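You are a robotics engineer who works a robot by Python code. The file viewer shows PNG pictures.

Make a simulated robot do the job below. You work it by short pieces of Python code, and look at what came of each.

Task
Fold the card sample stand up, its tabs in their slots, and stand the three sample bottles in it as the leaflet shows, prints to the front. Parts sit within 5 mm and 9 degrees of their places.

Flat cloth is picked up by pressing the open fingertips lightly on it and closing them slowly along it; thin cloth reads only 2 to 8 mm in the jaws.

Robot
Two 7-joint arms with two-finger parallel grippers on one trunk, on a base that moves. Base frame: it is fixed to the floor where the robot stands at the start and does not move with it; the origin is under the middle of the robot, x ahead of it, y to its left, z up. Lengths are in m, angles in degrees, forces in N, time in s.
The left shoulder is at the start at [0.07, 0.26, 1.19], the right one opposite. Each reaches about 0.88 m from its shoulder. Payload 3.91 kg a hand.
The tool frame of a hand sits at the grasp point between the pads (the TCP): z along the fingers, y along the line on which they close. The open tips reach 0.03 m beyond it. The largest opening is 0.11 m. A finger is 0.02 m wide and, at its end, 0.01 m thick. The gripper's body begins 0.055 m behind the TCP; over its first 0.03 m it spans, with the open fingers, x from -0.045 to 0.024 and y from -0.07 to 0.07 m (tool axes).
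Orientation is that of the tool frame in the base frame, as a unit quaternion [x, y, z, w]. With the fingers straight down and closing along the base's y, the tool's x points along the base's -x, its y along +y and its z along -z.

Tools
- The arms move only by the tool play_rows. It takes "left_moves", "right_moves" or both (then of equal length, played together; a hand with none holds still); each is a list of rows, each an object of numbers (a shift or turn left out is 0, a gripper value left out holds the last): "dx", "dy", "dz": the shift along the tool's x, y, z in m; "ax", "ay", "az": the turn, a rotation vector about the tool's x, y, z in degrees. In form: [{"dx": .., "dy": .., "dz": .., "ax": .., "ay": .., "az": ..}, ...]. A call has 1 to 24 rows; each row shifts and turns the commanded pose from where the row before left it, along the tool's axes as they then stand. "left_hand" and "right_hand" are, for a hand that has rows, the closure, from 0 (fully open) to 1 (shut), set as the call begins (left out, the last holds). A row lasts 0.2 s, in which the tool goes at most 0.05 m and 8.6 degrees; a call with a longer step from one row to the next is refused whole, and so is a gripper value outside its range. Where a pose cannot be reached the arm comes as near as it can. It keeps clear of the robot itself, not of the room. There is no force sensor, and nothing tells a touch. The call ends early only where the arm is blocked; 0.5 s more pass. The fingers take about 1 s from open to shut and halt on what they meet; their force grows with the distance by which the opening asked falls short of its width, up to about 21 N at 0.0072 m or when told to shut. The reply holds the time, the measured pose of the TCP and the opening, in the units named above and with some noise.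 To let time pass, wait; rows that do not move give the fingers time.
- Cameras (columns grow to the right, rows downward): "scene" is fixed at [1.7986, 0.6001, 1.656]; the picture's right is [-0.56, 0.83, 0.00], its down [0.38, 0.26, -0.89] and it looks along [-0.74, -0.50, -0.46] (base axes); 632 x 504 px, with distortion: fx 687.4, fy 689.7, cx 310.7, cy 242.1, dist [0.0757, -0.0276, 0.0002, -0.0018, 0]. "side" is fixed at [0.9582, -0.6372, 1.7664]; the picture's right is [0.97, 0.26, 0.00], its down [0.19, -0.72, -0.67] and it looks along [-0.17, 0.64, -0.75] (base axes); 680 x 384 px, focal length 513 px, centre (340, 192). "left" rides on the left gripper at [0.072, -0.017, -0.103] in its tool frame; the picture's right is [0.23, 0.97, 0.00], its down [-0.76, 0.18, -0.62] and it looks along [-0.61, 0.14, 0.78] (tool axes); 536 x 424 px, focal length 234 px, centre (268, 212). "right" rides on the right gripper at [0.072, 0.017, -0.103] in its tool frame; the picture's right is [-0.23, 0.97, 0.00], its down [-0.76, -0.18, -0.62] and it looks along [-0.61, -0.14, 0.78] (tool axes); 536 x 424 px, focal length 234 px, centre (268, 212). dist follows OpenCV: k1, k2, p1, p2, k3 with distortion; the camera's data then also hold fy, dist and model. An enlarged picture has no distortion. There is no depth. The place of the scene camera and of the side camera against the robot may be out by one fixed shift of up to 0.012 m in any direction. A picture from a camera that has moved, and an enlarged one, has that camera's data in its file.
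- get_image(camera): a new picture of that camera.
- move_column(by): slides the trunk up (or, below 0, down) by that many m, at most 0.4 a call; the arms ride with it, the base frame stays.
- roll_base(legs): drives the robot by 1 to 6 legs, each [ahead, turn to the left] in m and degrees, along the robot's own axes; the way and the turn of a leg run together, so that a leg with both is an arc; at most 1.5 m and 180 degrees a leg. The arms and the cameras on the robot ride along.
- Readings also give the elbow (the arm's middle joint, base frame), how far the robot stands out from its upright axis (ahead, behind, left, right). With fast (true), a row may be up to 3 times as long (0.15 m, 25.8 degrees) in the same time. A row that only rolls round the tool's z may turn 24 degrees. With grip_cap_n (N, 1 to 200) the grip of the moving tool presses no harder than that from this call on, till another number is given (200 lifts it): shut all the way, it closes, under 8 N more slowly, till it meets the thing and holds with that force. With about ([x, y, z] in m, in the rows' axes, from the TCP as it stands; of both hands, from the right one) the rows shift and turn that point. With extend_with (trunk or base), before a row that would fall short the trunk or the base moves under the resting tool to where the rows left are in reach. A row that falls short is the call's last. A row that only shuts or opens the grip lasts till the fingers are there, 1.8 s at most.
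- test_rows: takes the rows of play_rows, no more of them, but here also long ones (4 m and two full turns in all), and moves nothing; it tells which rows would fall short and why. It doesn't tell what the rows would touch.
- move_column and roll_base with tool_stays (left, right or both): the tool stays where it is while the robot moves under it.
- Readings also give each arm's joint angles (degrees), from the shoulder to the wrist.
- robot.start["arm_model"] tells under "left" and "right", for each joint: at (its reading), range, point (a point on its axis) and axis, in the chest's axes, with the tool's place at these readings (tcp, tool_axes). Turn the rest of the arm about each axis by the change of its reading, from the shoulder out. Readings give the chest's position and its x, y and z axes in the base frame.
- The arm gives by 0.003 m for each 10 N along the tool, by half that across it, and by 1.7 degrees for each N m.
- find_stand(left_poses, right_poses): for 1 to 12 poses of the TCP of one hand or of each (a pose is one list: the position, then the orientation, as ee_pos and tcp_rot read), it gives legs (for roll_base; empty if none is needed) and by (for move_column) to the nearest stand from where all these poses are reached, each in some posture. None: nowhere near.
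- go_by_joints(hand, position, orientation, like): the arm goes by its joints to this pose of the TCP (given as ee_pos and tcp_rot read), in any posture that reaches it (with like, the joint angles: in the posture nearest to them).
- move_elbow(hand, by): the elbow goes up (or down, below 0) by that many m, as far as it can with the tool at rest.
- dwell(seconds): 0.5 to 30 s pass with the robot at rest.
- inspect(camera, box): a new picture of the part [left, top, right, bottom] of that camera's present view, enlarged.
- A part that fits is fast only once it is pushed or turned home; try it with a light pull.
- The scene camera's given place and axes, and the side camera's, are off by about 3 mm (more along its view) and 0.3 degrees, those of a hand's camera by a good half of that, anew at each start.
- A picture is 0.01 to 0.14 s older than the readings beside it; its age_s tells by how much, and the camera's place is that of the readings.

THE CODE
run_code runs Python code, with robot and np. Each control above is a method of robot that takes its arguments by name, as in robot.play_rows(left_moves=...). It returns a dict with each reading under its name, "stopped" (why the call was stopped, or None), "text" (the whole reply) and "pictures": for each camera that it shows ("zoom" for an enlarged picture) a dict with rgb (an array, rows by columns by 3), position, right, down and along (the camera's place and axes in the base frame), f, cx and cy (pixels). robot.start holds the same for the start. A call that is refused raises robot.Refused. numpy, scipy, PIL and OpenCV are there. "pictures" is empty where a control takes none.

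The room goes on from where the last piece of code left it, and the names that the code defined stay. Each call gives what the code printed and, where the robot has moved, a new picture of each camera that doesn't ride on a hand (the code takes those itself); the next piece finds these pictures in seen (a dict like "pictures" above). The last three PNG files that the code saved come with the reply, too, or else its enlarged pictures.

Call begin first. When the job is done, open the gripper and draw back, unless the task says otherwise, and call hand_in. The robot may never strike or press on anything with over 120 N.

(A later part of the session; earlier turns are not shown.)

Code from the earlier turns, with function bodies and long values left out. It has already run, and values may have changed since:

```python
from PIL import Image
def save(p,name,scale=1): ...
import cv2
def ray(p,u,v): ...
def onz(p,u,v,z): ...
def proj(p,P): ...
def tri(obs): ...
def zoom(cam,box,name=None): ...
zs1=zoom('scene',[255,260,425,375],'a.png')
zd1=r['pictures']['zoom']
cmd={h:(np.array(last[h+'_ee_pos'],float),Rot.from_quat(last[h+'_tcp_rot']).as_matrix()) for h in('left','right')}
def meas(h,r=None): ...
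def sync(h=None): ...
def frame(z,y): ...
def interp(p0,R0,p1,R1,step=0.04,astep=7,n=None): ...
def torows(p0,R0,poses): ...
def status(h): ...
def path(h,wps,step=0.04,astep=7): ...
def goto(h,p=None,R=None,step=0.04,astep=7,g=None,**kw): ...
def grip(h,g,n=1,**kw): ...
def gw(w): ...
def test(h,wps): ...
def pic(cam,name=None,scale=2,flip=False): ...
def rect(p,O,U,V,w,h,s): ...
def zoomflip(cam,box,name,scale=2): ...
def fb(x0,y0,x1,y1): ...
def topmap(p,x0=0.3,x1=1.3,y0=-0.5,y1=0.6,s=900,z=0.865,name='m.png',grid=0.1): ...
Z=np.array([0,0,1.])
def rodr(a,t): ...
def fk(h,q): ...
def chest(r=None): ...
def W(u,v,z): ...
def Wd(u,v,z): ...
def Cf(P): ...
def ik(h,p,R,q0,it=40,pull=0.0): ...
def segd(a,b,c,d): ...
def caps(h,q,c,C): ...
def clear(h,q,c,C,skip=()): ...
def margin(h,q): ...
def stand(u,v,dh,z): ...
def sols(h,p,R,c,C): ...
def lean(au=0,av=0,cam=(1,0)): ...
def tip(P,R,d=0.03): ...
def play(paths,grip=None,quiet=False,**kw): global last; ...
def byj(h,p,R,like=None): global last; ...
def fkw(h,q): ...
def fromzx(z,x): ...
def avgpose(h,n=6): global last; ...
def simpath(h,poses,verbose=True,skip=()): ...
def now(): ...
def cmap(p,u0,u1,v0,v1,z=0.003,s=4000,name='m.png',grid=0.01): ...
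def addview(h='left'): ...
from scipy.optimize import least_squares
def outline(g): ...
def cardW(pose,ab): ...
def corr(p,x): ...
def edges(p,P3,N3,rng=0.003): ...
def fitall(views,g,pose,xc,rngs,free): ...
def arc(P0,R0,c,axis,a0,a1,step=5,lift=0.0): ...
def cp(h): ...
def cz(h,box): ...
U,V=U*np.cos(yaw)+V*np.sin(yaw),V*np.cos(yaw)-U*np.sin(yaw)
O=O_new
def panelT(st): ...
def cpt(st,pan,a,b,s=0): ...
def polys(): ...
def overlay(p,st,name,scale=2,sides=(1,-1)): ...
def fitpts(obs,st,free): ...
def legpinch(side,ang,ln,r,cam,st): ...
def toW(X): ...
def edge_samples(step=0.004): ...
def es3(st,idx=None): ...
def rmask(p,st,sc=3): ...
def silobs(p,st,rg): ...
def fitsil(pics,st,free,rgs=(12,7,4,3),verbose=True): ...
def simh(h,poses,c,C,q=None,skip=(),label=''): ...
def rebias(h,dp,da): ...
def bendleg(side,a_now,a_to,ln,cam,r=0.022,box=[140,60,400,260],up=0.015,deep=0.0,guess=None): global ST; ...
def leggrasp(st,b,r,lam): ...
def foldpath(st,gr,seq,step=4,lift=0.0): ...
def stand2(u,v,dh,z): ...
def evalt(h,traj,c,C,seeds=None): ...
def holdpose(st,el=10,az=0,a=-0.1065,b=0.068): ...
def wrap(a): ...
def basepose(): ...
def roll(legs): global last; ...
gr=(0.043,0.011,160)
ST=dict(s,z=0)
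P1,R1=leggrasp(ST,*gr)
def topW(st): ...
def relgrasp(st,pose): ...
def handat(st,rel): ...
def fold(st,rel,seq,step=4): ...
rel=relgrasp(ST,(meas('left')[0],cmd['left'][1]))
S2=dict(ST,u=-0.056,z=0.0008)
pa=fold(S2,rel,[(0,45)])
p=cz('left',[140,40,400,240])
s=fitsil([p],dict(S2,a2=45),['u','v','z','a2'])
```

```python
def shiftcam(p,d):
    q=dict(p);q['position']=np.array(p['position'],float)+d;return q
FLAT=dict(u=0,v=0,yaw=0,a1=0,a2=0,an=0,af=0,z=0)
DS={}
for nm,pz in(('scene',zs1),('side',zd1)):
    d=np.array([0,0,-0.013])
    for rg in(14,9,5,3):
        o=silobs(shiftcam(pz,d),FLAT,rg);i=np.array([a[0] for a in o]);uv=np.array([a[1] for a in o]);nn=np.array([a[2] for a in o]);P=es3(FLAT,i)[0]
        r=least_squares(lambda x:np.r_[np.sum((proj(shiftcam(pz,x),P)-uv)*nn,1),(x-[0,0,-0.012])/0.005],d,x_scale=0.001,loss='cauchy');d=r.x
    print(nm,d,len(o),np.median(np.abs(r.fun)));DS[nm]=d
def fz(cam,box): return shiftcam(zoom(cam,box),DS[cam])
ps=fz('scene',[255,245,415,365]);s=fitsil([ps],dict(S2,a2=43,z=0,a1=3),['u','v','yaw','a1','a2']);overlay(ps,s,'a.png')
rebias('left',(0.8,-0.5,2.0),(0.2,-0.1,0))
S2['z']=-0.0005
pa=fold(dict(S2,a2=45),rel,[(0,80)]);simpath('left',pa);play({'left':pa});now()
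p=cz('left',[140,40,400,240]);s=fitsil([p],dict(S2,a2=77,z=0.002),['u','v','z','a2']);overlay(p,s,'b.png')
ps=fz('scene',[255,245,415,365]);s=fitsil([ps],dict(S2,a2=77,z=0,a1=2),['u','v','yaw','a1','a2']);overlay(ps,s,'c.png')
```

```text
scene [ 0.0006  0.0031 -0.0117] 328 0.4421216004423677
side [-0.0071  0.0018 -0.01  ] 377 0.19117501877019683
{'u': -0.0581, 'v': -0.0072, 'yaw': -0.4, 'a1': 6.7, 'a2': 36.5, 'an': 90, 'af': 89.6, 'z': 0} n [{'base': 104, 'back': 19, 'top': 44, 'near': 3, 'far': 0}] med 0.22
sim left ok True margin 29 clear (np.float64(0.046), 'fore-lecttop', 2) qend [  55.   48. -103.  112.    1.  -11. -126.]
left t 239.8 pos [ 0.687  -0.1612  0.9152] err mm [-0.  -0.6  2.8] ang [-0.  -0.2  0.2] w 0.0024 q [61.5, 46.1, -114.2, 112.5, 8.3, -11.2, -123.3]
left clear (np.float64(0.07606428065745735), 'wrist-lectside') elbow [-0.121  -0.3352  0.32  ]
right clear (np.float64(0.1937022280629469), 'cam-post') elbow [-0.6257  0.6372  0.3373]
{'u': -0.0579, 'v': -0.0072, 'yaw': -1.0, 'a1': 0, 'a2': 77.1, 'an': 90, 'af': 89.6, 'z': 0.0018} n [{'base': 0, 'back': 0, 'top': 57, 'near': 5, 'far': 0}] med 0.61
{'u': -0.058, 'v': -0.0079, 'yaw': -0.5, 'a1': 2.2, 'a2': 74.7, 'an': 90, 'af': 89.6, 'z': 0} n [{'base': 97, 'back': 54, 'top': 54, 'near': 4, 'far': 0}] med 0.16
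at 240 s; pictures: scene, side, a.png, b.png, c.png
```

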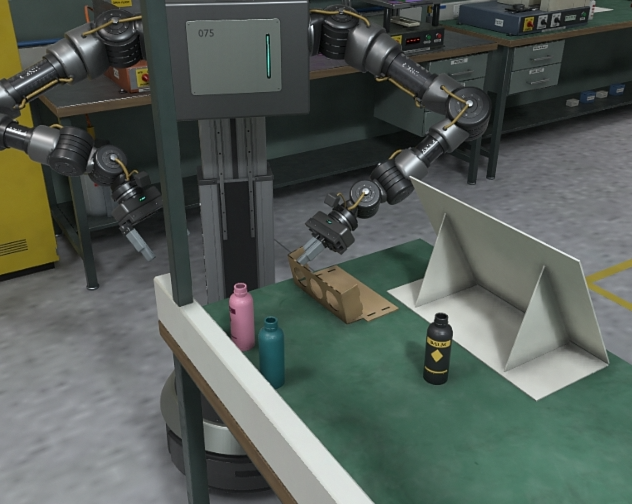

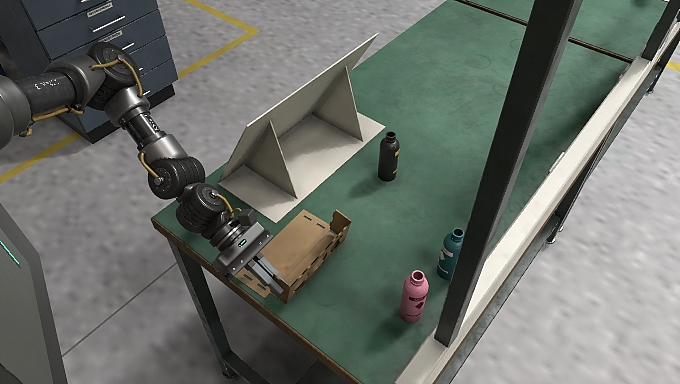

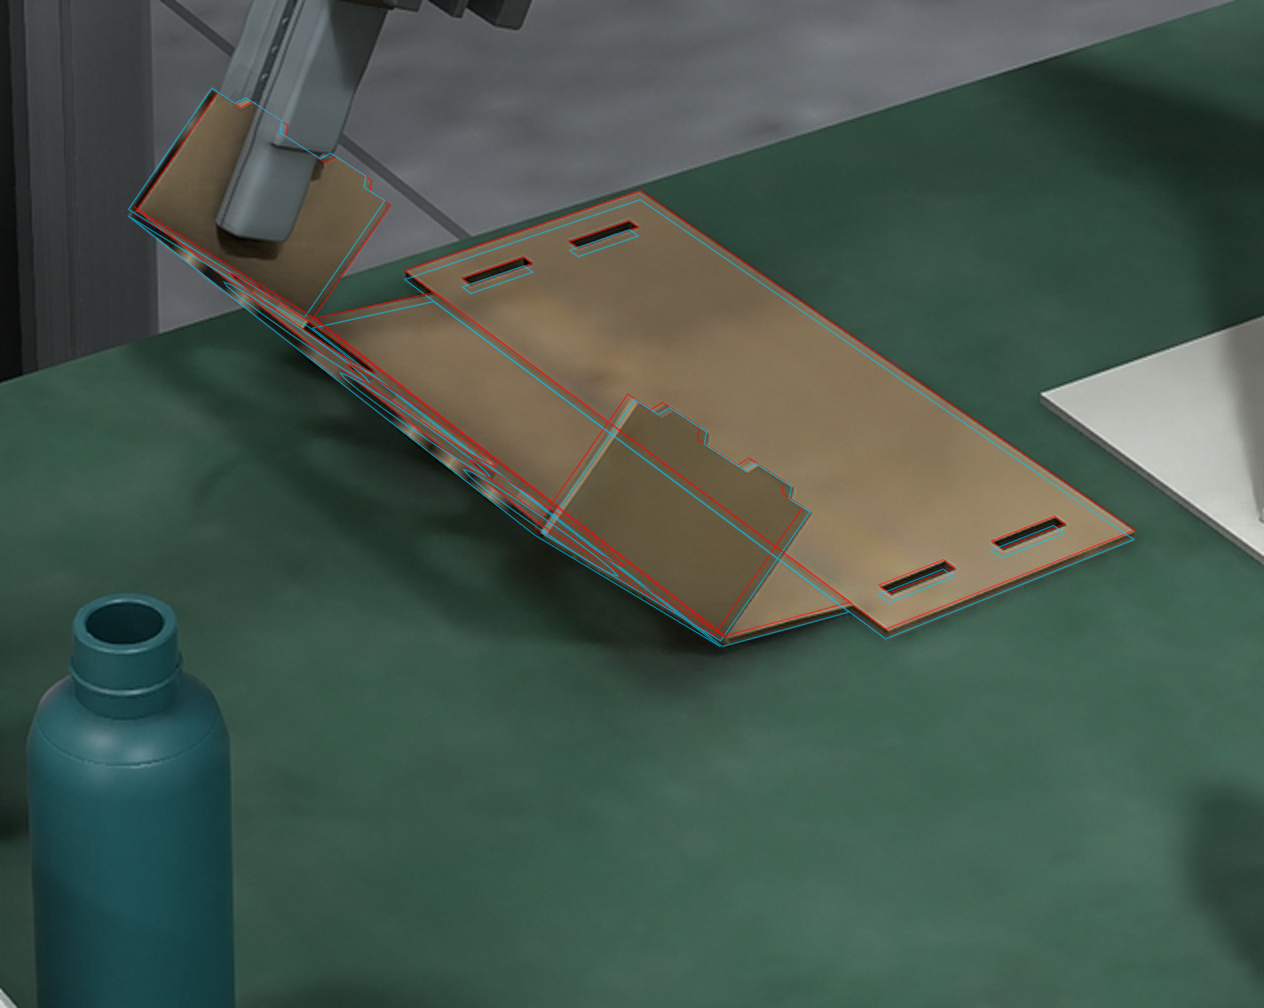

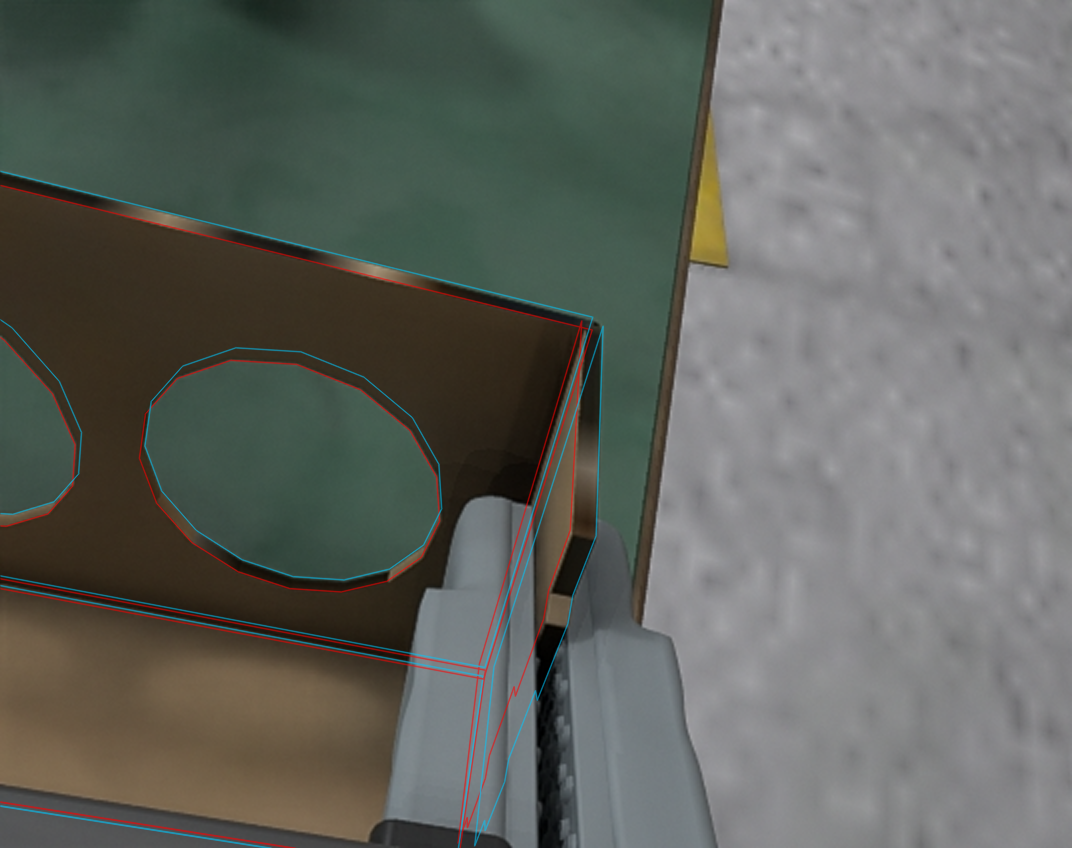

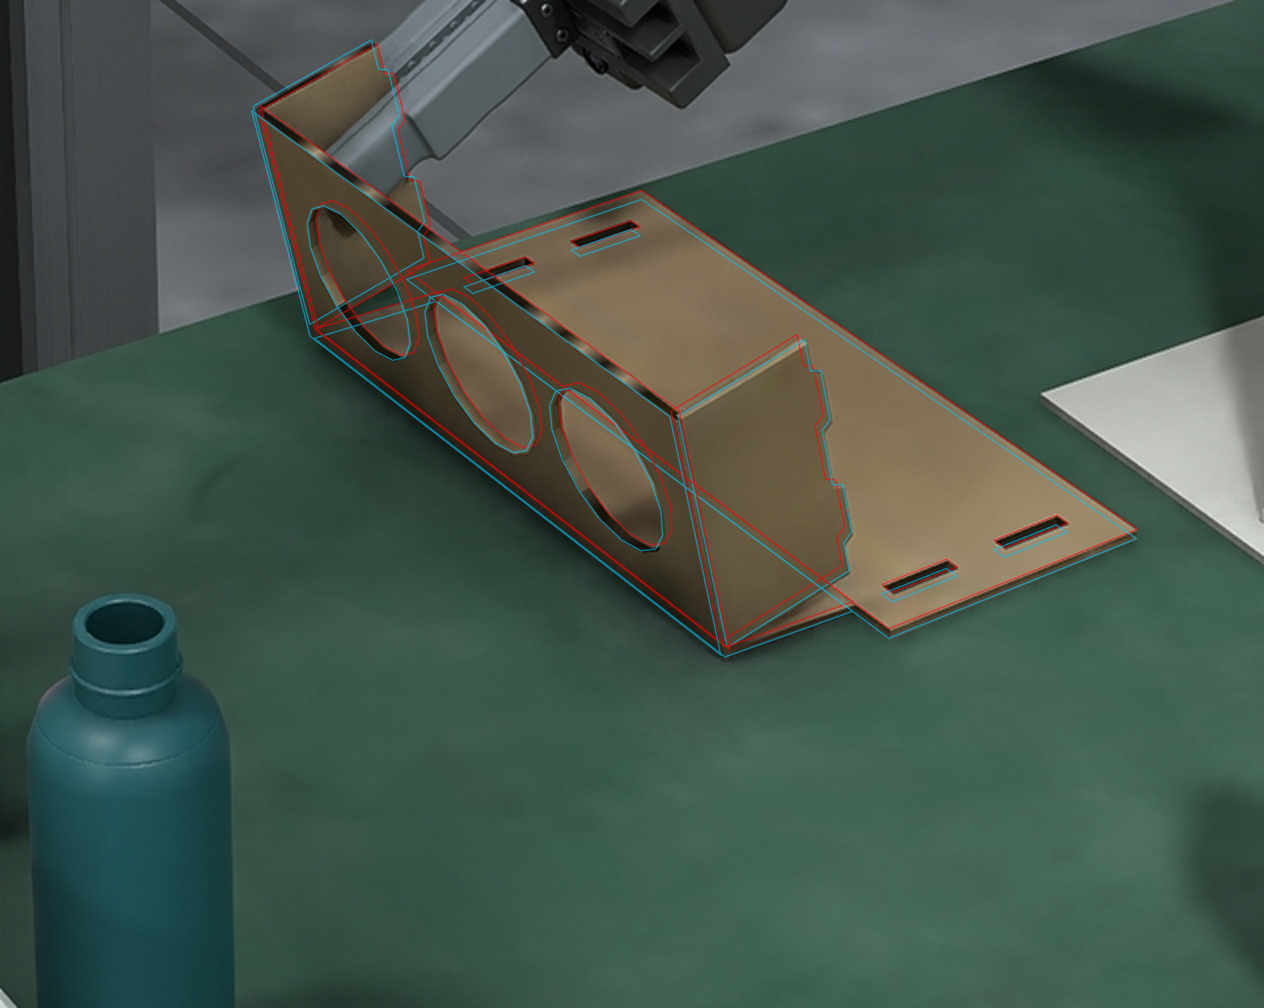

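```python
S3=dict(s);rel=relgrasp(S3,(meas('left')[0],cmd['left'][1]))
pa=fold(S3,rel,[(0.7,91)],step=3);simpath('left',pa)
P,R=pa[-1];print('box corner z',Cf(P+R@np.array([-0.045,0,-0.055]))[2],Cf(P+R@np.array([-0.045,0,-0.1]))[2])
play({'left':pa});now()
ps=fz('scene',[255,245,415,365]);s=fitsil([ps],dict(S3,a2=90,a1=1),['u','v','yaw','a1','a2']);overlay(ps,s,'c.png')
pz=fz('side',[225,205,385,320]);s=fitsil([ps,pz],s,['u','v','yaw','a1','a2']);overlay(pz,s,'b.png')
```

```text
sim left ok True margin 32 clear (np.float64(0.08), 'wrist-lectside', 0) qend [  48.   48. -106.  105.   19.    6. -132.]
box corner z 0.025457423735286477 0.037254942081442644
left t 241.6 pos [ 0.6738 -0.1557  0.9066] err mm [0.6 0.  1.8] ang [-0.  -0.5  0.1] w 0.0024 q [50.8, 47.6, -111.9, 104.9, 23.6, 6.2, -130.5]
left clear (np.float64(0.0890846050551469), 'wrist-lectside') elbow [-0.1527 -0.3545  0.2859]
right clear (np.float64(0.19374395037459619), 'cam-post') elbow [-0.6257  0.6372  0.3373]
{'u': -0.0573, 'v': -0.0072, 'yaw': -0.0, 'a1': 3.2, 'a2': 88.7, 'an': 90, 'af': 89.6, 'z': 0} n [{'base': 90, 'back': 58, 'top': 53, 'near': 2, 'far': 0}] med 0.1
{'u': -0.0575, 'v': -0.007, 'yaw': -0.1, 'a1': 3.3, 'a2': 88.8, 'an': 90, 'af': 89.6, 'z': 0} n [{'base': 90, 'back': 58, 'top': 53, 'near': 2, 'far': 0}, {'base': 115, 'back': 10, 'top': 68, 'near': 8, 'far': 38}] med 0.21
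at 242 s; pictures: scene, side, c.png, b.png
```

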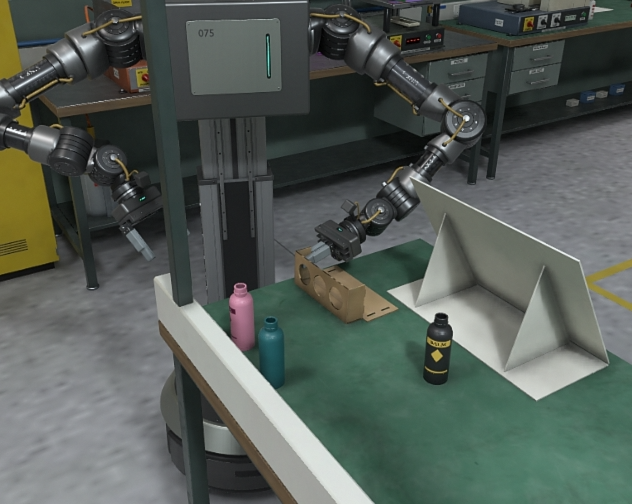

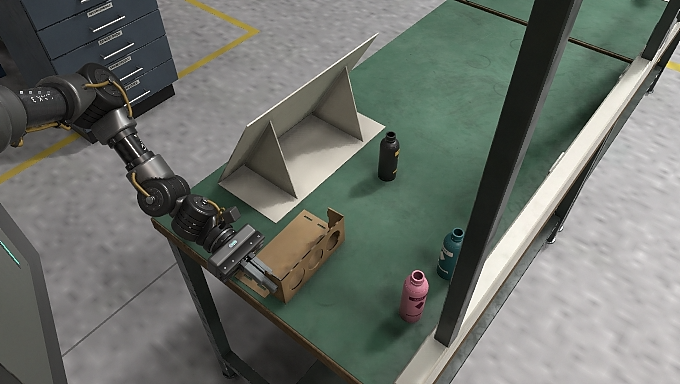

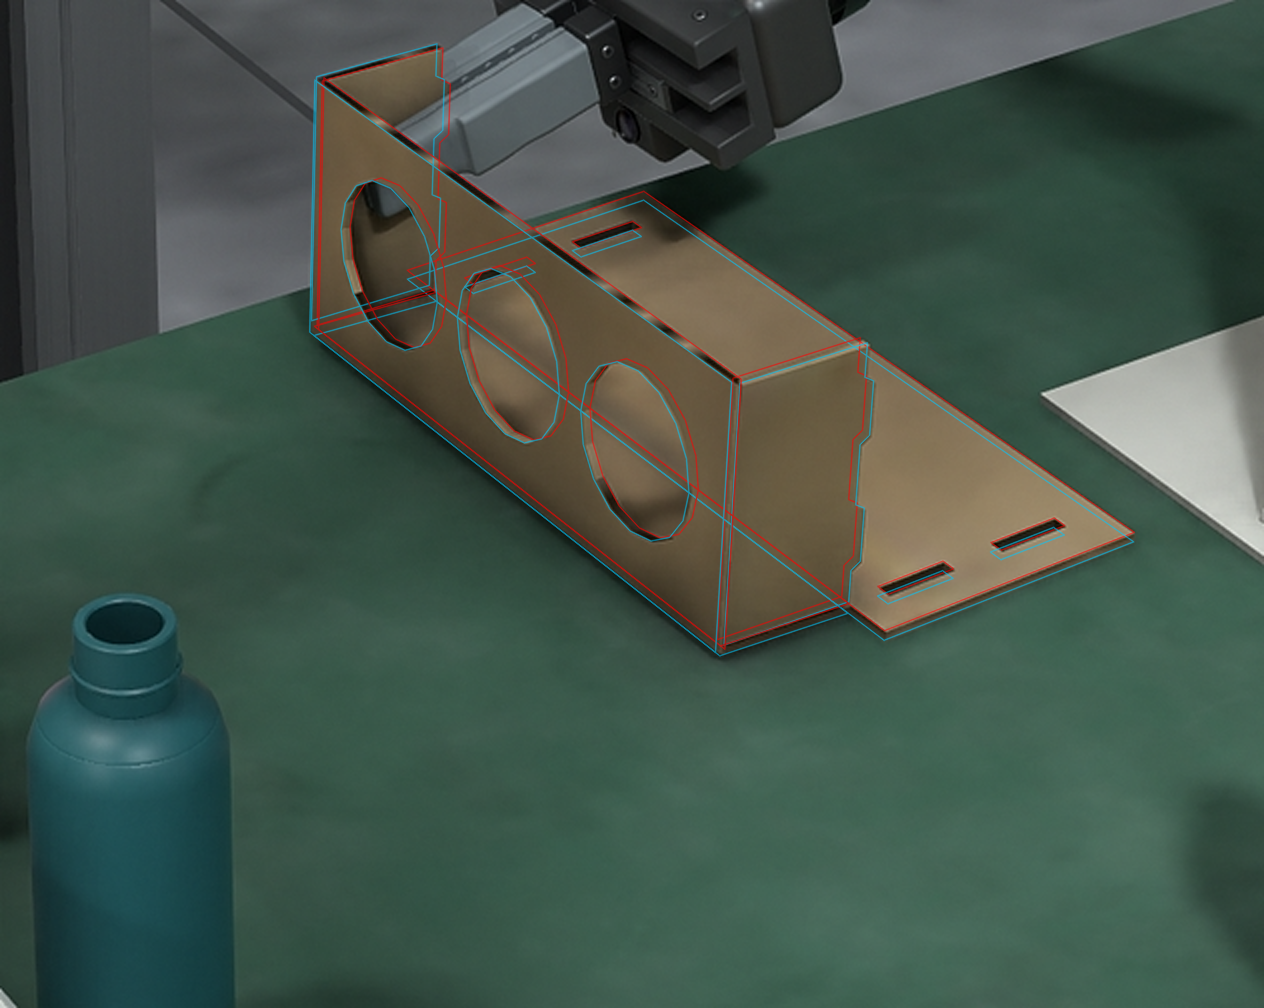

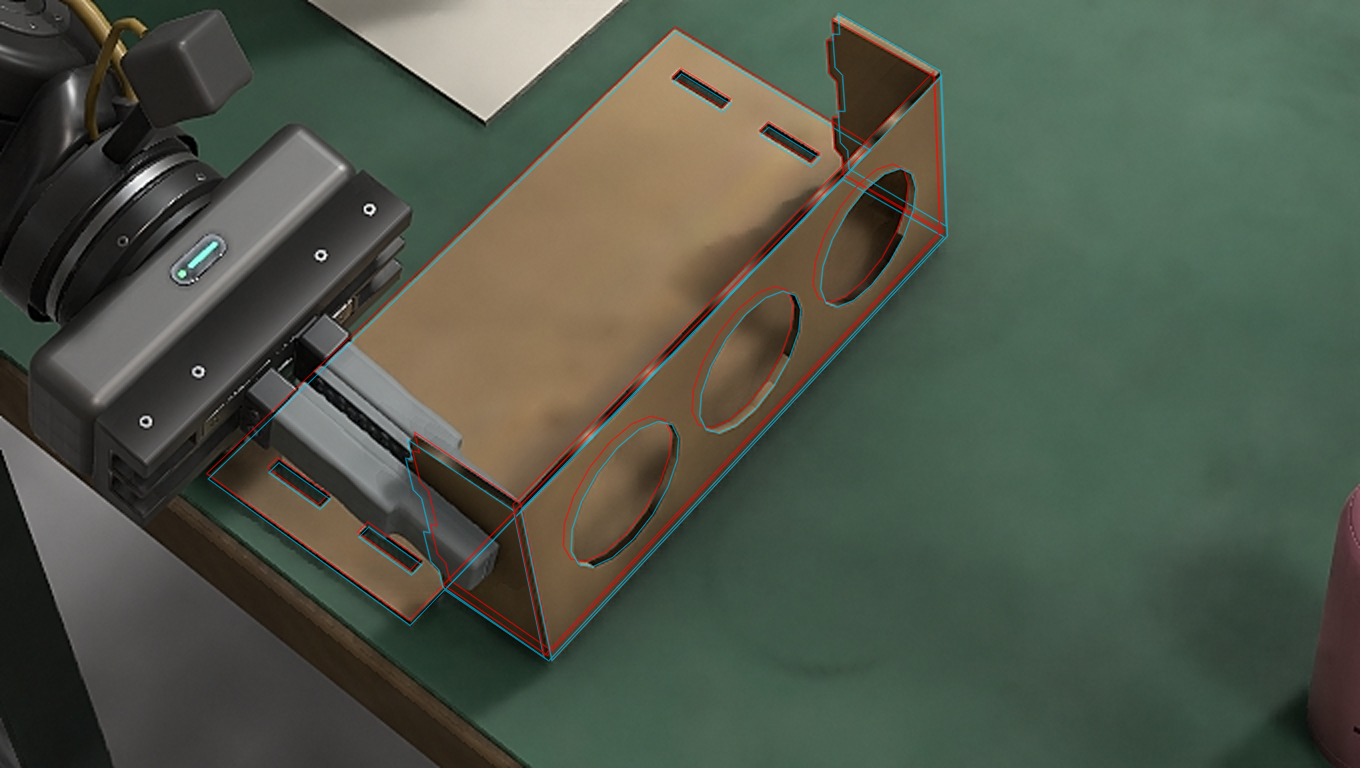

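```python
S3=dict(s);rel=relgrasp(S3,cmd['left'])
play({'left':fold(S3,rel,[(1.3,90.5)],step=3)})
ps=fz('scene',[255,245,415,365]);s=fitsil([ps],dict(S3,a2=90,a1=1),['u','v','yaw','a1','a2'])
play({'left':fold(dict(S3,a1=1.3,a2=90.5),rel,[(0.5,60)],step=4)})
grip('left',gw(0.03),n=4)
ps=fz('scene',[255,245,415,365]);s=fitsil([ps],dict(s,a2=57,a1=0),['u','v','yaw','a1','a2'])
P,R=cmd['left'];goto('left',P-0.055*R[:,2],step=0.015)
ps=fz('scene',[255,245,415,365]);pz=fz('side',[225,205,385,320]);s=fitsil([ps,pz],s,['u','v','yaw','a1','a2']);overlay(ps,s,'c.png');ST=dict(s)
```

```text
left t 242.2 pos [ 0.6738 -0.1564  0.9062] err mm [ 0.2 -0.6  2.7] ang [-0.1 -0.5  0.3] w 0.0024 q [50.8, 47.6, -111.9, 105.1, 23.4, 5.6, -130.5]
{'u': -0.0573, 'v': -0.0073, 'yaw': 0.0, 'a1': 1.7, 'a2': 89.9, 'an': 90, 'af': 89.6, 'z': 0} n [{'base': 92, 'back': 58, 'top': 53, 'near': 1, 'far': 0}] med 0.09
left t 244.2 pos [ 0.7042 -0.1694  0.9191] err mm [ 0.3 -1.3  1. ] ang [ 0.  -0.2 -0.1] w 0.0024 q [72.6, 38.6, -115.1, 115.2, -13.6, -23.9, -105.3]
left t 245.5 pos [ 0.7032 -0.1695  0.9179] err mm [-0.7 -1.4 -0.2] ang [ 0.  -0.2 -0.1] w 0.0305 q [72.4, 38.5, -115.2, 115.1, -13.5, -24.0, -105.5]
{'u': -0.0578, 'v': -0.0099, 'yaw': 0.4, 'a1': -1.6, 'a2': 58.8, 'an': 90, 'af': 89.6, 'z': 0} n [{'base': 96, 'back': 16, 'top': 27, 'near': 2, 'far': 0}] med 0.15
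left t 246.8 pos [ 0.6664 -0.1558  0.9571] err mm [-2.3 -1.2 -1.1] ang [ 0.  -0.2 -0.1] w 0.0305 q [76.8, 45.8, -114.8, 123.3, -17.0, -23.8, -103.8]
{'u': -0.057, 'v': -0.009, 'yaw': 0.2, 'a1': -0.4, 'a2': 57.3, 'an': 90, 'af': 89.6, 'z': 0} n [{'base': 90, 'back': 16, 'top': 26, 'near': 4, 'far': 0}, {'base': 115, 'back': 16, 'top': 95, 'near': 1, 'far': 33}] med 0.42
at 247 s; pictures: scene, side, c.png
```

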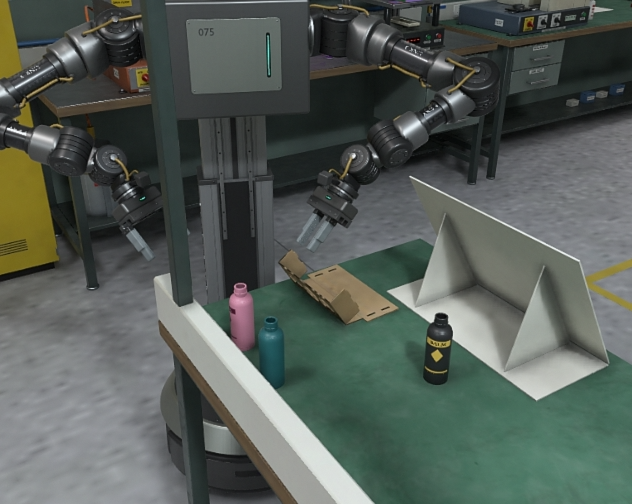

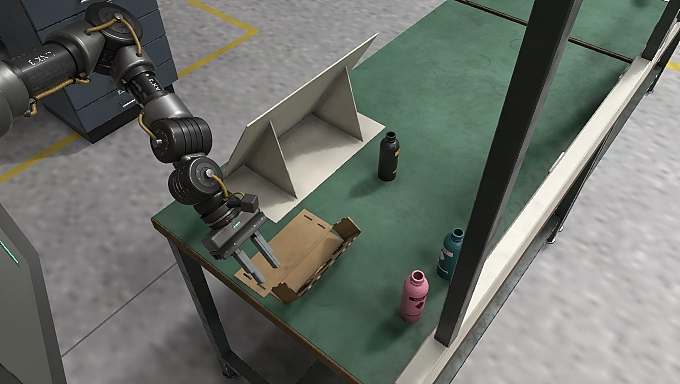

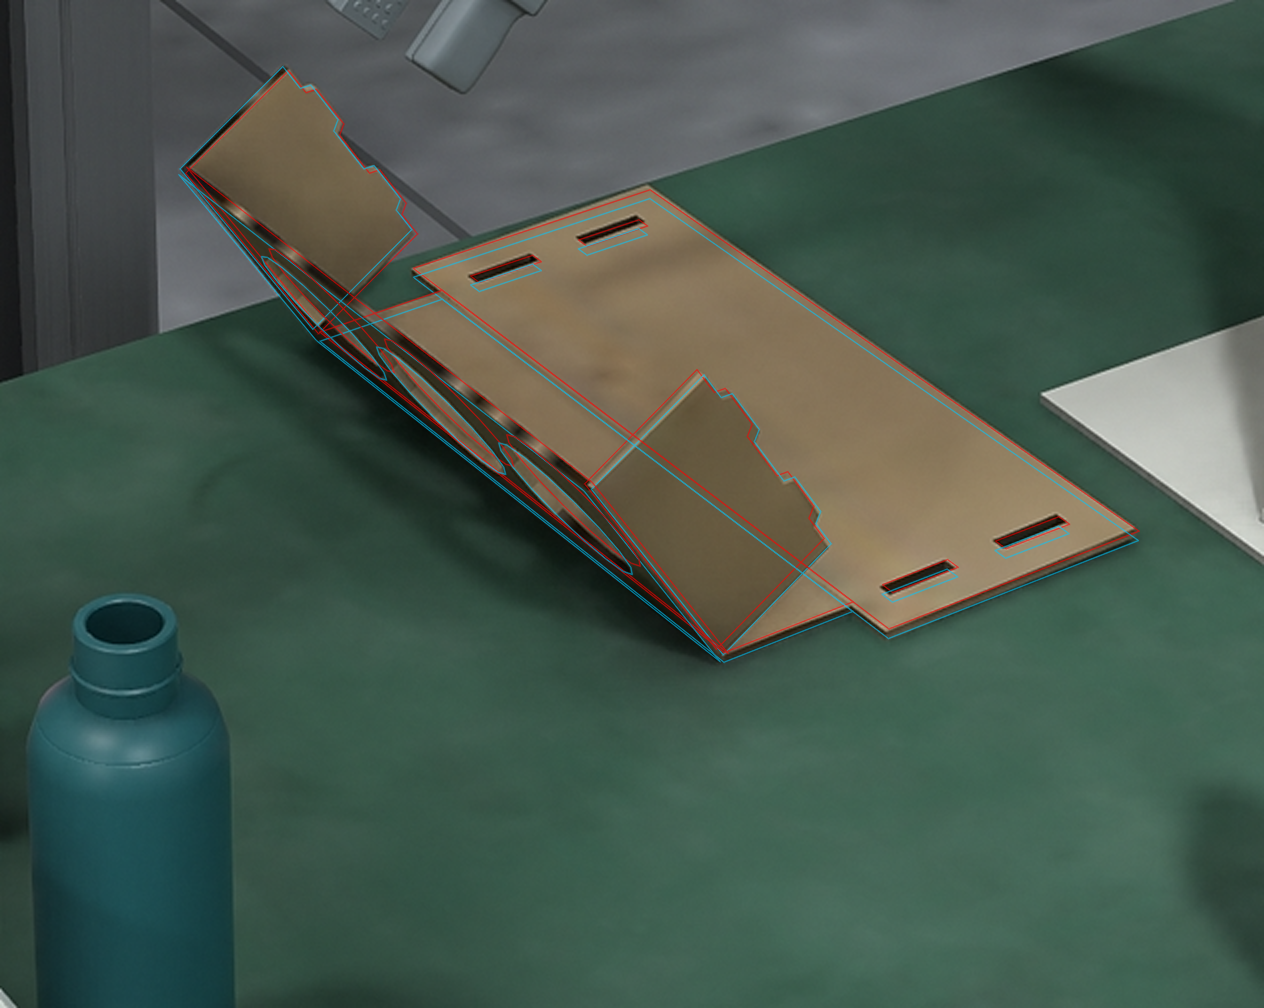

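```python
ST.update(a1=0,v=-0.0092)
print(Cf(meas('right')[0]))
Ph,Rh=holdpose(ST,12,14,a=-0.1085,b=0.069)
for y in(-0.07,0.07):
    print('body',Cf(Ph+Rh@np.array([-0.024,y,-0.055])))
print('box',Cf(Ph+Rh@np.array([-0.045,0.025,-0.055])),Cf(Ph+Rh@np.array([-0.045,-0.025,-0.055])))
for x in(-0.01,0.01):
    for y in(-0.01,0.01): print('tip',Cf(Ph+Rh@np.array([x,y,0.03]))-[ST['u'],ST['v'],0])
pre=Ph-0.05*U+0.04*Z
pa=path('right',[(pre-0.02*U+0.03*Z,Rh),(pre,Rh)],astep=7)
simpath('right',pa);print(test('right',[(pre-0.02*U+0.03*Z,Rh),(pre,Rh),(Ph+0.01*Z,Rh),(Ph,Rh)]))
```

```text
[-0.3338  0.3477  0.1091]
body [-0.266   0.0121  0.007 ]
body [-0.2325  0.148   0.007 ]
box [-0.2475  0.1054 -0.0136] [-0.2595  0.0568 -0.0136]
tip [-0.1111  0.059   0.003 ]
tip [-0.1063  0.0784  0.003 ]
tip [-0.1071  0.058   0.0226]
tip [-0.1023  0.0774  0.0226]
sim right ok False margin 1 clear (np.float64(0.204), 'cam-post', 0) qend [  25.    8. -110.  101.   69.  -30. -168.]
right hand would fall short: row 1 (row 1: joint 5, 7 at its end (1 is at the shoulder); short by 0.096 m and 12.0 degrees; another posture of the arm reaches the last pose; with extend_with the robot looks for a place from which the rows are in reach)
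at 247 s; pictures: scene, side
```

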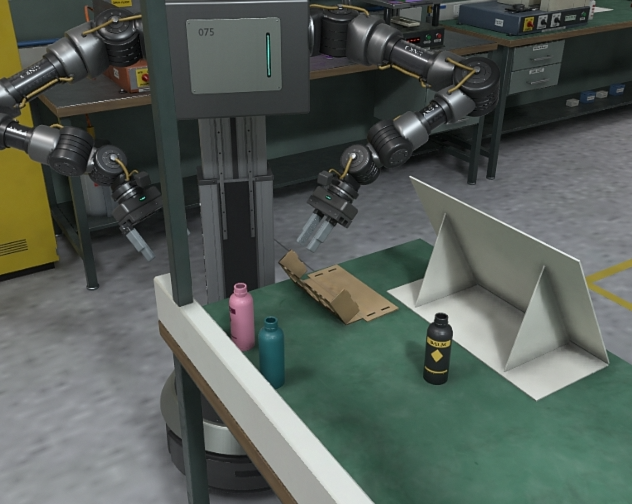

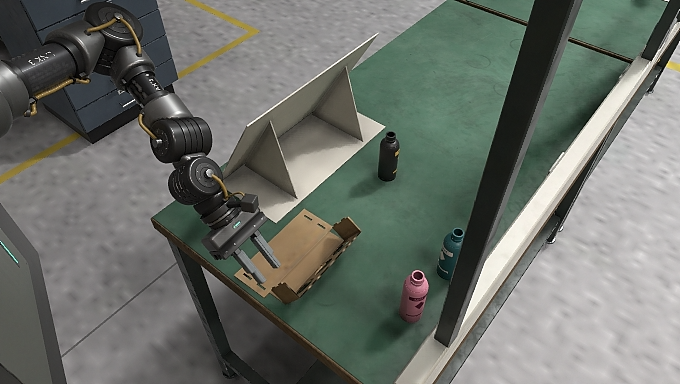

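```python
Ph,Rh=holdpose(ST,13,17,a=-0.109,b=0.069)
Pm,Rm=holdpose(ST,28,35,a=-0.16,b=0.12)
w=[(Pm+0.05*Z,Rm),(Ph-0.015*U+0.015*Z,Rh)]
pa=path('right',w,astep=7)
ok,wv=simpath('right',pa);tx=test('right',w+[(Ph+0.005*Z,Rh),(Ph,Rh)]);print(tx)
if ok and 'every row' in tx:
    play({'right':pa},grip={'right':1.0})
    p=cz('right',[110,0,420,245]);s=fitsil([p],ST,['u','v','yaw','z']);overlay(p,s,'a.png')
    pz=fz('side',[205,225,325,315]);overlay(pz,ST,'b.png')
```

```text
sim right ok True margin 6 clear (np.float64(0.188), 'body-post', 2) qend [  15.   10.  -88.   96.   43.  -22. -166.]
every row is in reach
right t 249.3 pos [ 0.6443 -0.2016  0.884 ] err mm [-1.3 -1.3 -0.8] ang [-0.3  0.   0.2] w 0.0 q [12.4, 9.6, -83.1, 97.1, 39.6, -21.6, -168.8]
{'u': -0.0556, 'v': -0.0117, 'yaw': 0.1, 'a1': 0, 'a2': 57.3, 'an': 90, 'af': 89.6, 'z': -0.0024} n [{'base': 66, 'back': 15, 'top': 24, 'near': 0, 'far': 19}] med 0.31
at 249 s; pictures: scene, side, a.png, b.png
```

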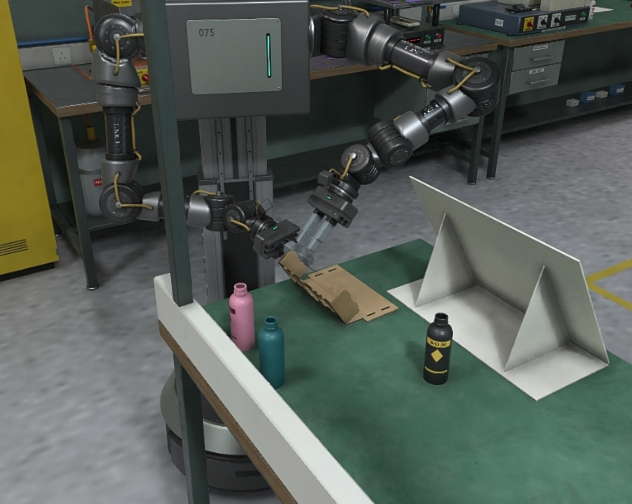

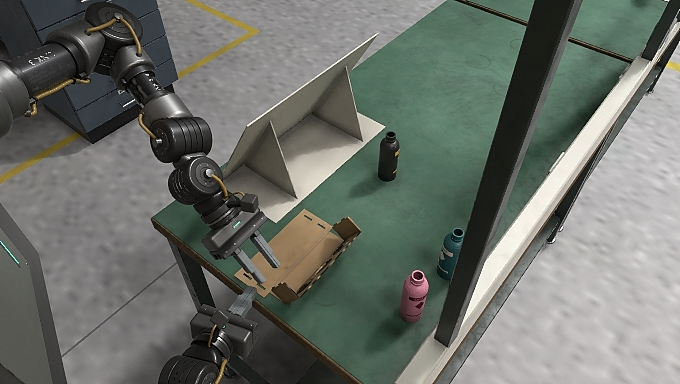

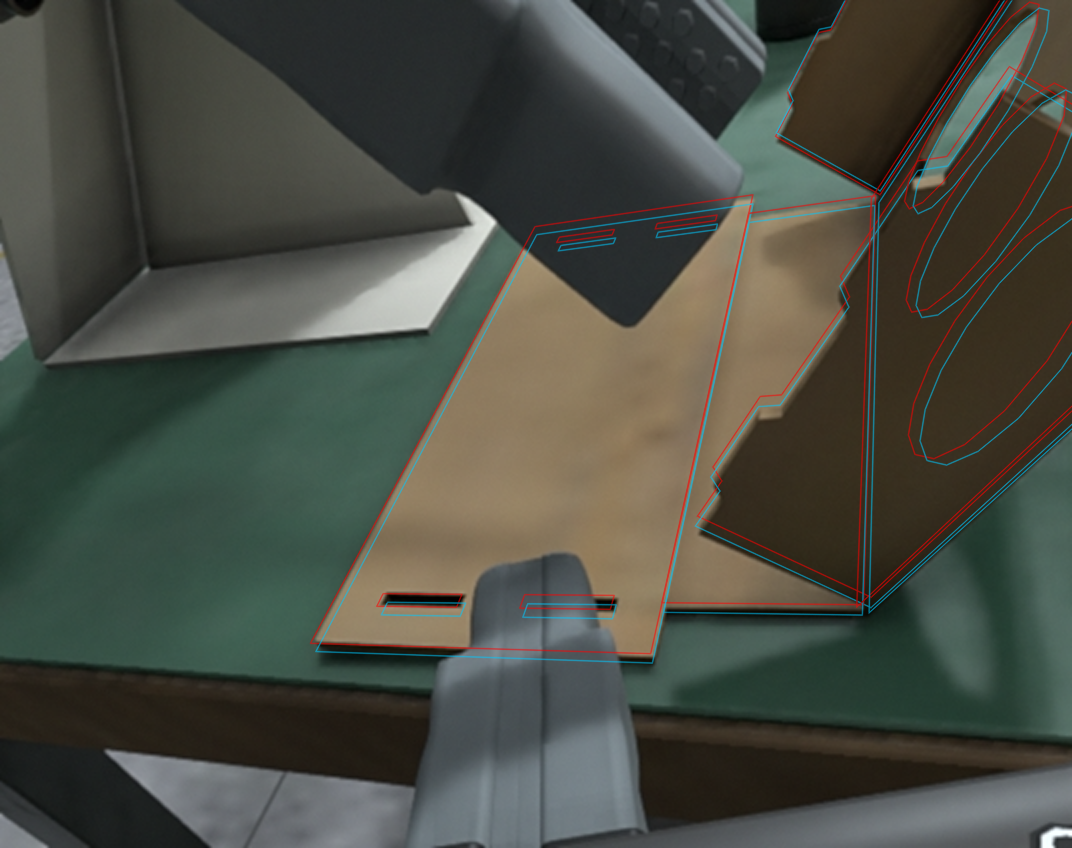

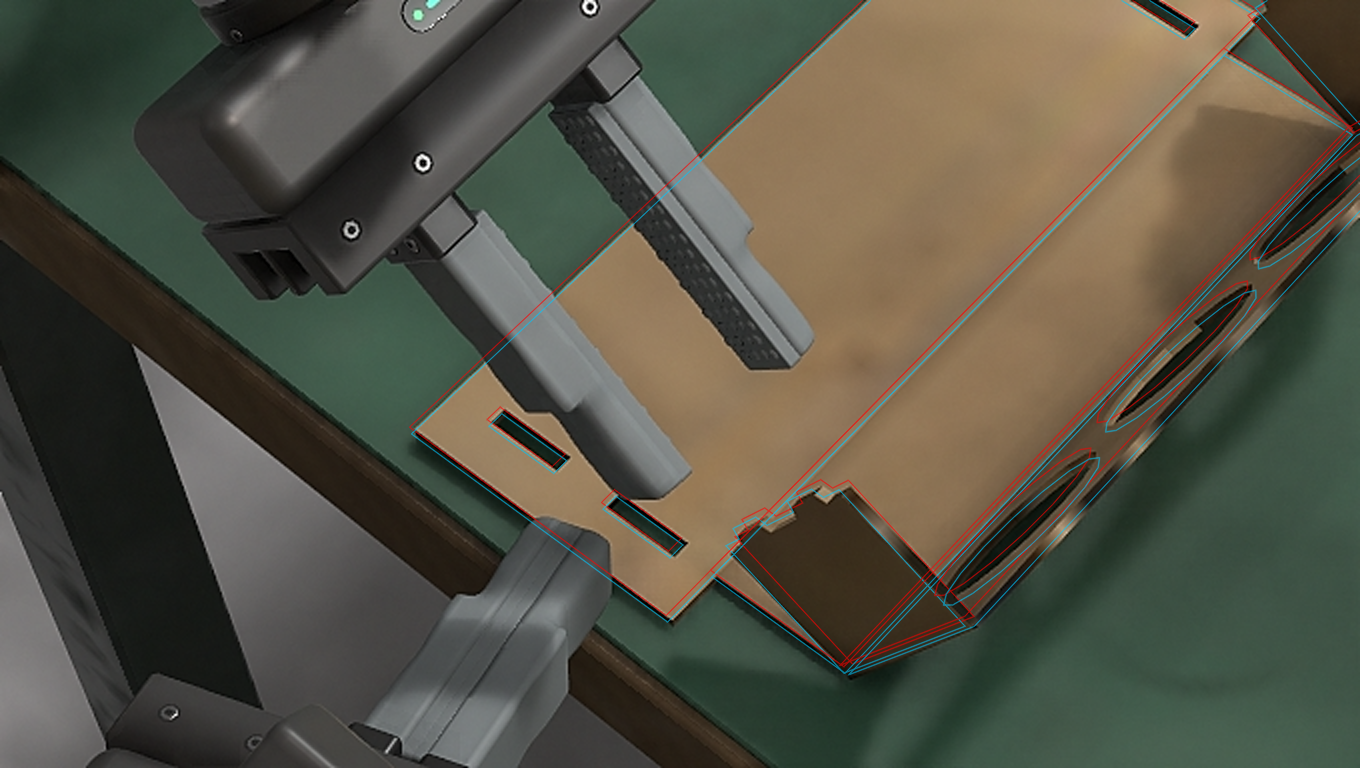

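```python
rebias('right',(-0.8,-0.8,-0.5),(-0.2,0,0.1))
goto('right',Ph+0.006*Z,Rh,step=0.01)
for dz in [3,1,0,-1,-2,-3,-4,-5]:
    goto('right',Ph+dz*0.001*Z,Rh,quiet=True)
    e=(meas('right')[0]-cmd['right'][0])*1000
    print(dz,np.round((meas('right')[0]-Ph)*1000,1),np.round(e,1))
    if e[2]>2.0 and dz<0: break
p=cz('right',[150,40,390,230]);s=fitsil([p],ST,['u','v','yaw','z']);overlay(p,s,'a.png')
pz=fz('side',[215,240,315,315]);s=fitsil([pz],ST,['u','v','yaw','an']);im=overlay(pz,s,None)
pm,Rm=meas('right')
for x in(-0.01,0.01):
    for y in(-0.01,0.01):
        uv=proj(pz,pm+Rm@np.array([x,y,0.03]))*2;cv2.drawMarker(im,(int(uv[0]),int(uv[1])),(255,255,0),0,14,1)
Image.fromarray(im).save('b.png')
```

```text
right t 250.2 pos [ 0.6519 -0.1865  0.8763] err mm [ 0.6 -0.1  0.5] ang [-0.   0.4  0.1] w 0.0 q [13.7, 8.5, -82.3, 93.2, 37.7, -19.9, -165.7]
3 [ 0.3 -0.   4.2] [ 0.3 -0.   1.2]
1 [0.3 0.3 1.2] [0.3 0.3 0.2]
0 [-0.4 -0.5  0.2] [-0.4 -0.5  0.2]
-1 [-0.5 -0.3 -0.1] [-0.5 -0.3  0.9]
-2 [-0.7 -0.3 -0.1] [-0.7 -0.3  1.9]
-3 [-0.7 -0.2 -0.3] [-0.7 -0.2  2.7]
{'u': -0.055, 'v': -0.0109, 'yaw': -0.3, 'a1': 0, 'a2': 57.3, 'an': 90, 'af': 89.6, 'z': -0.0024} n [{'base': 86, 'back': 16, 'top': 0, 'near': 0, 'far': 1}] med 0.08
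{'u': -0.0573, 'v': -0.0102, 'yaw': -0.1, 'a1': 0, 'a2': 57.3, 'an': 78.8, 'af': 89.6, 'z': 0} n [{'base': 23, 'back': 9, 'top': 45, 'near': 8, 'far': 0}] med 0.33
at 253 s; pictures: scene, side, a.png, b.png
```

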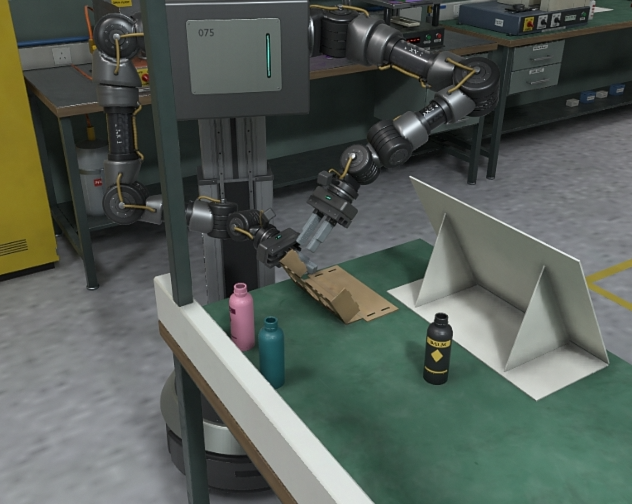

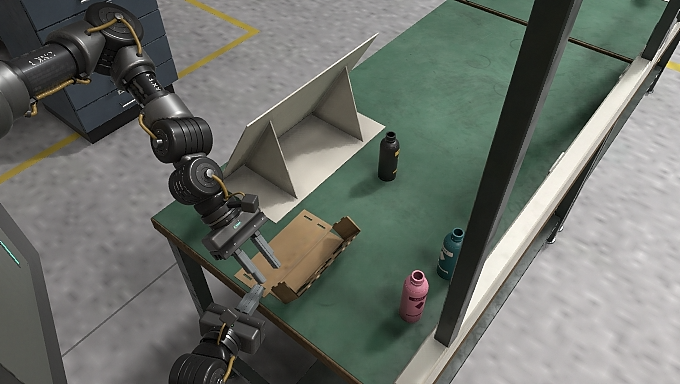

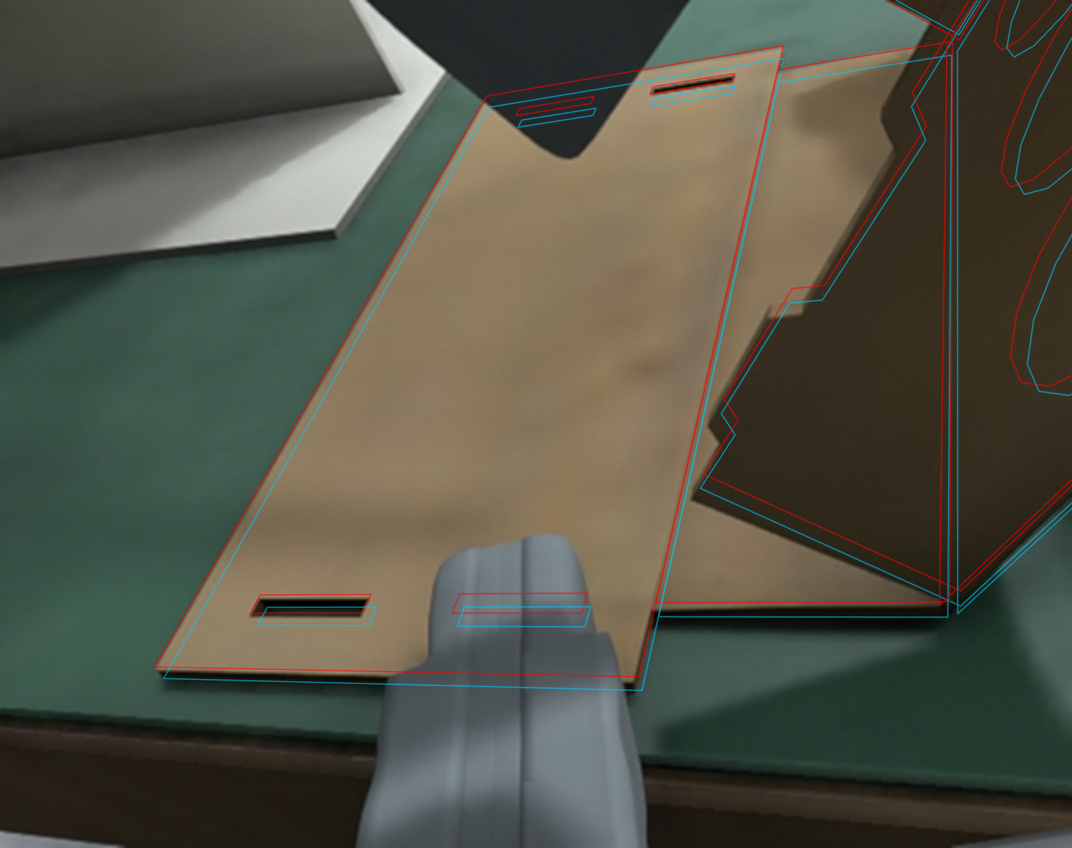

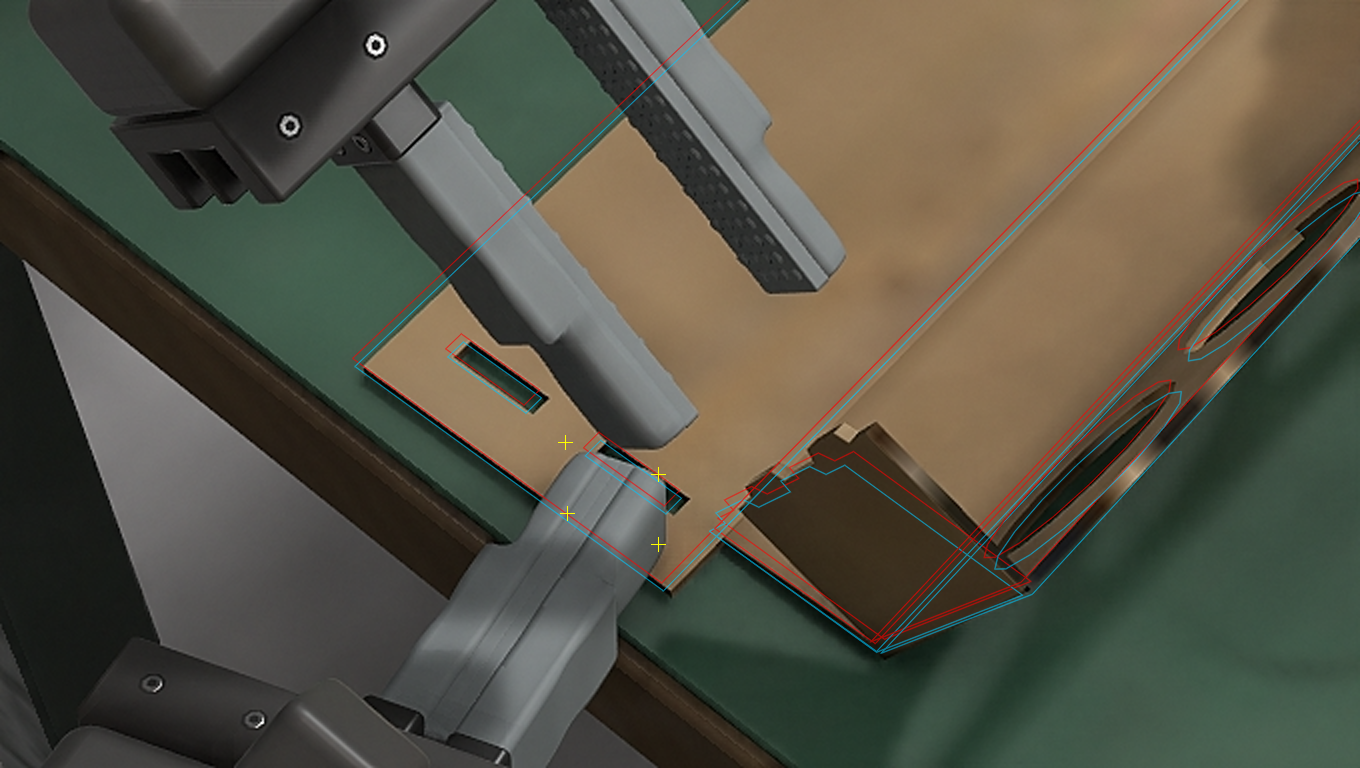

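```python
SB=[255,235,415,365];DB=[220,195,380,320]
def look(st,free=('u','v','yaw','a1','a2'),save_=True,rgs=(8,5,3,3)):
    ps=fz('scene',SB);pz=fz('side',DB);s=fitsil([ps,pz],st,list(free),rgs=rgs)
    if save_: overlay(ps,s,'c.png');overlay(pz,s,'b.png')
    return s
ST=look(dict(ST,u=-0.057,v=-0.008,yaw=0,a1=1,an=90))
gr2=(0.05,0.021,105)
P1,R1=leggrasp(ST,*gr2)
P,R=cmd['left']
pa=path('left',[(P+0.035*Z,None),(P1-0.045*R1[:,2],R1),(P1,R1)],astep=6,step=0.02)
simpath('left',pa)
pf=foldpath(ST,gr2,[(95,60)]);simpath('left',pa+pf)
Pe,Re=pf[-1];print('box corner z',Cf(Pe+Re@np.array([-0.045,0,-0.055]))[2],'wrist',Cf(Pe-0.19*Re[:,2]))
print(test('left',[(P+0.035*Z,None),(P1-0.045*R1[:,2],R1),(P1,R1)]+pf[3::4]+pf[-1:]))
```

```text
{'u': -0.0573, 'v': -0.0079, 'yaw': 0.1, 'a1': 1.6, 'a2': 57.1, 'an': 90, 'af': 89.6, 'z': 0} n [{'base': 99, 'back': 15, 'top': 13, 'near': 4, 'far': 0}, {'base': 101, 'back': 16, 'top': 84, 'near': 2, 'far': 43}] med 0.25
sim left ok True margin 9 clear (np.float64(0.071), 'wrist-lecttop', 0) qend [  92.   -6. -123.   85.  -72.   11.  -67.]
sim left ok True margin 9 clear (np.float64(0.063), 'wrist-lecttop', 27) qend [  35.   58.  -94.  102.   17.   24. -136.]
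box corner z 0.01578275362544923 wrist [-0.1542 -0.198   0.0835]
every row is in reach
at 253 s; pictures: scene, side, c.png, b.png
```

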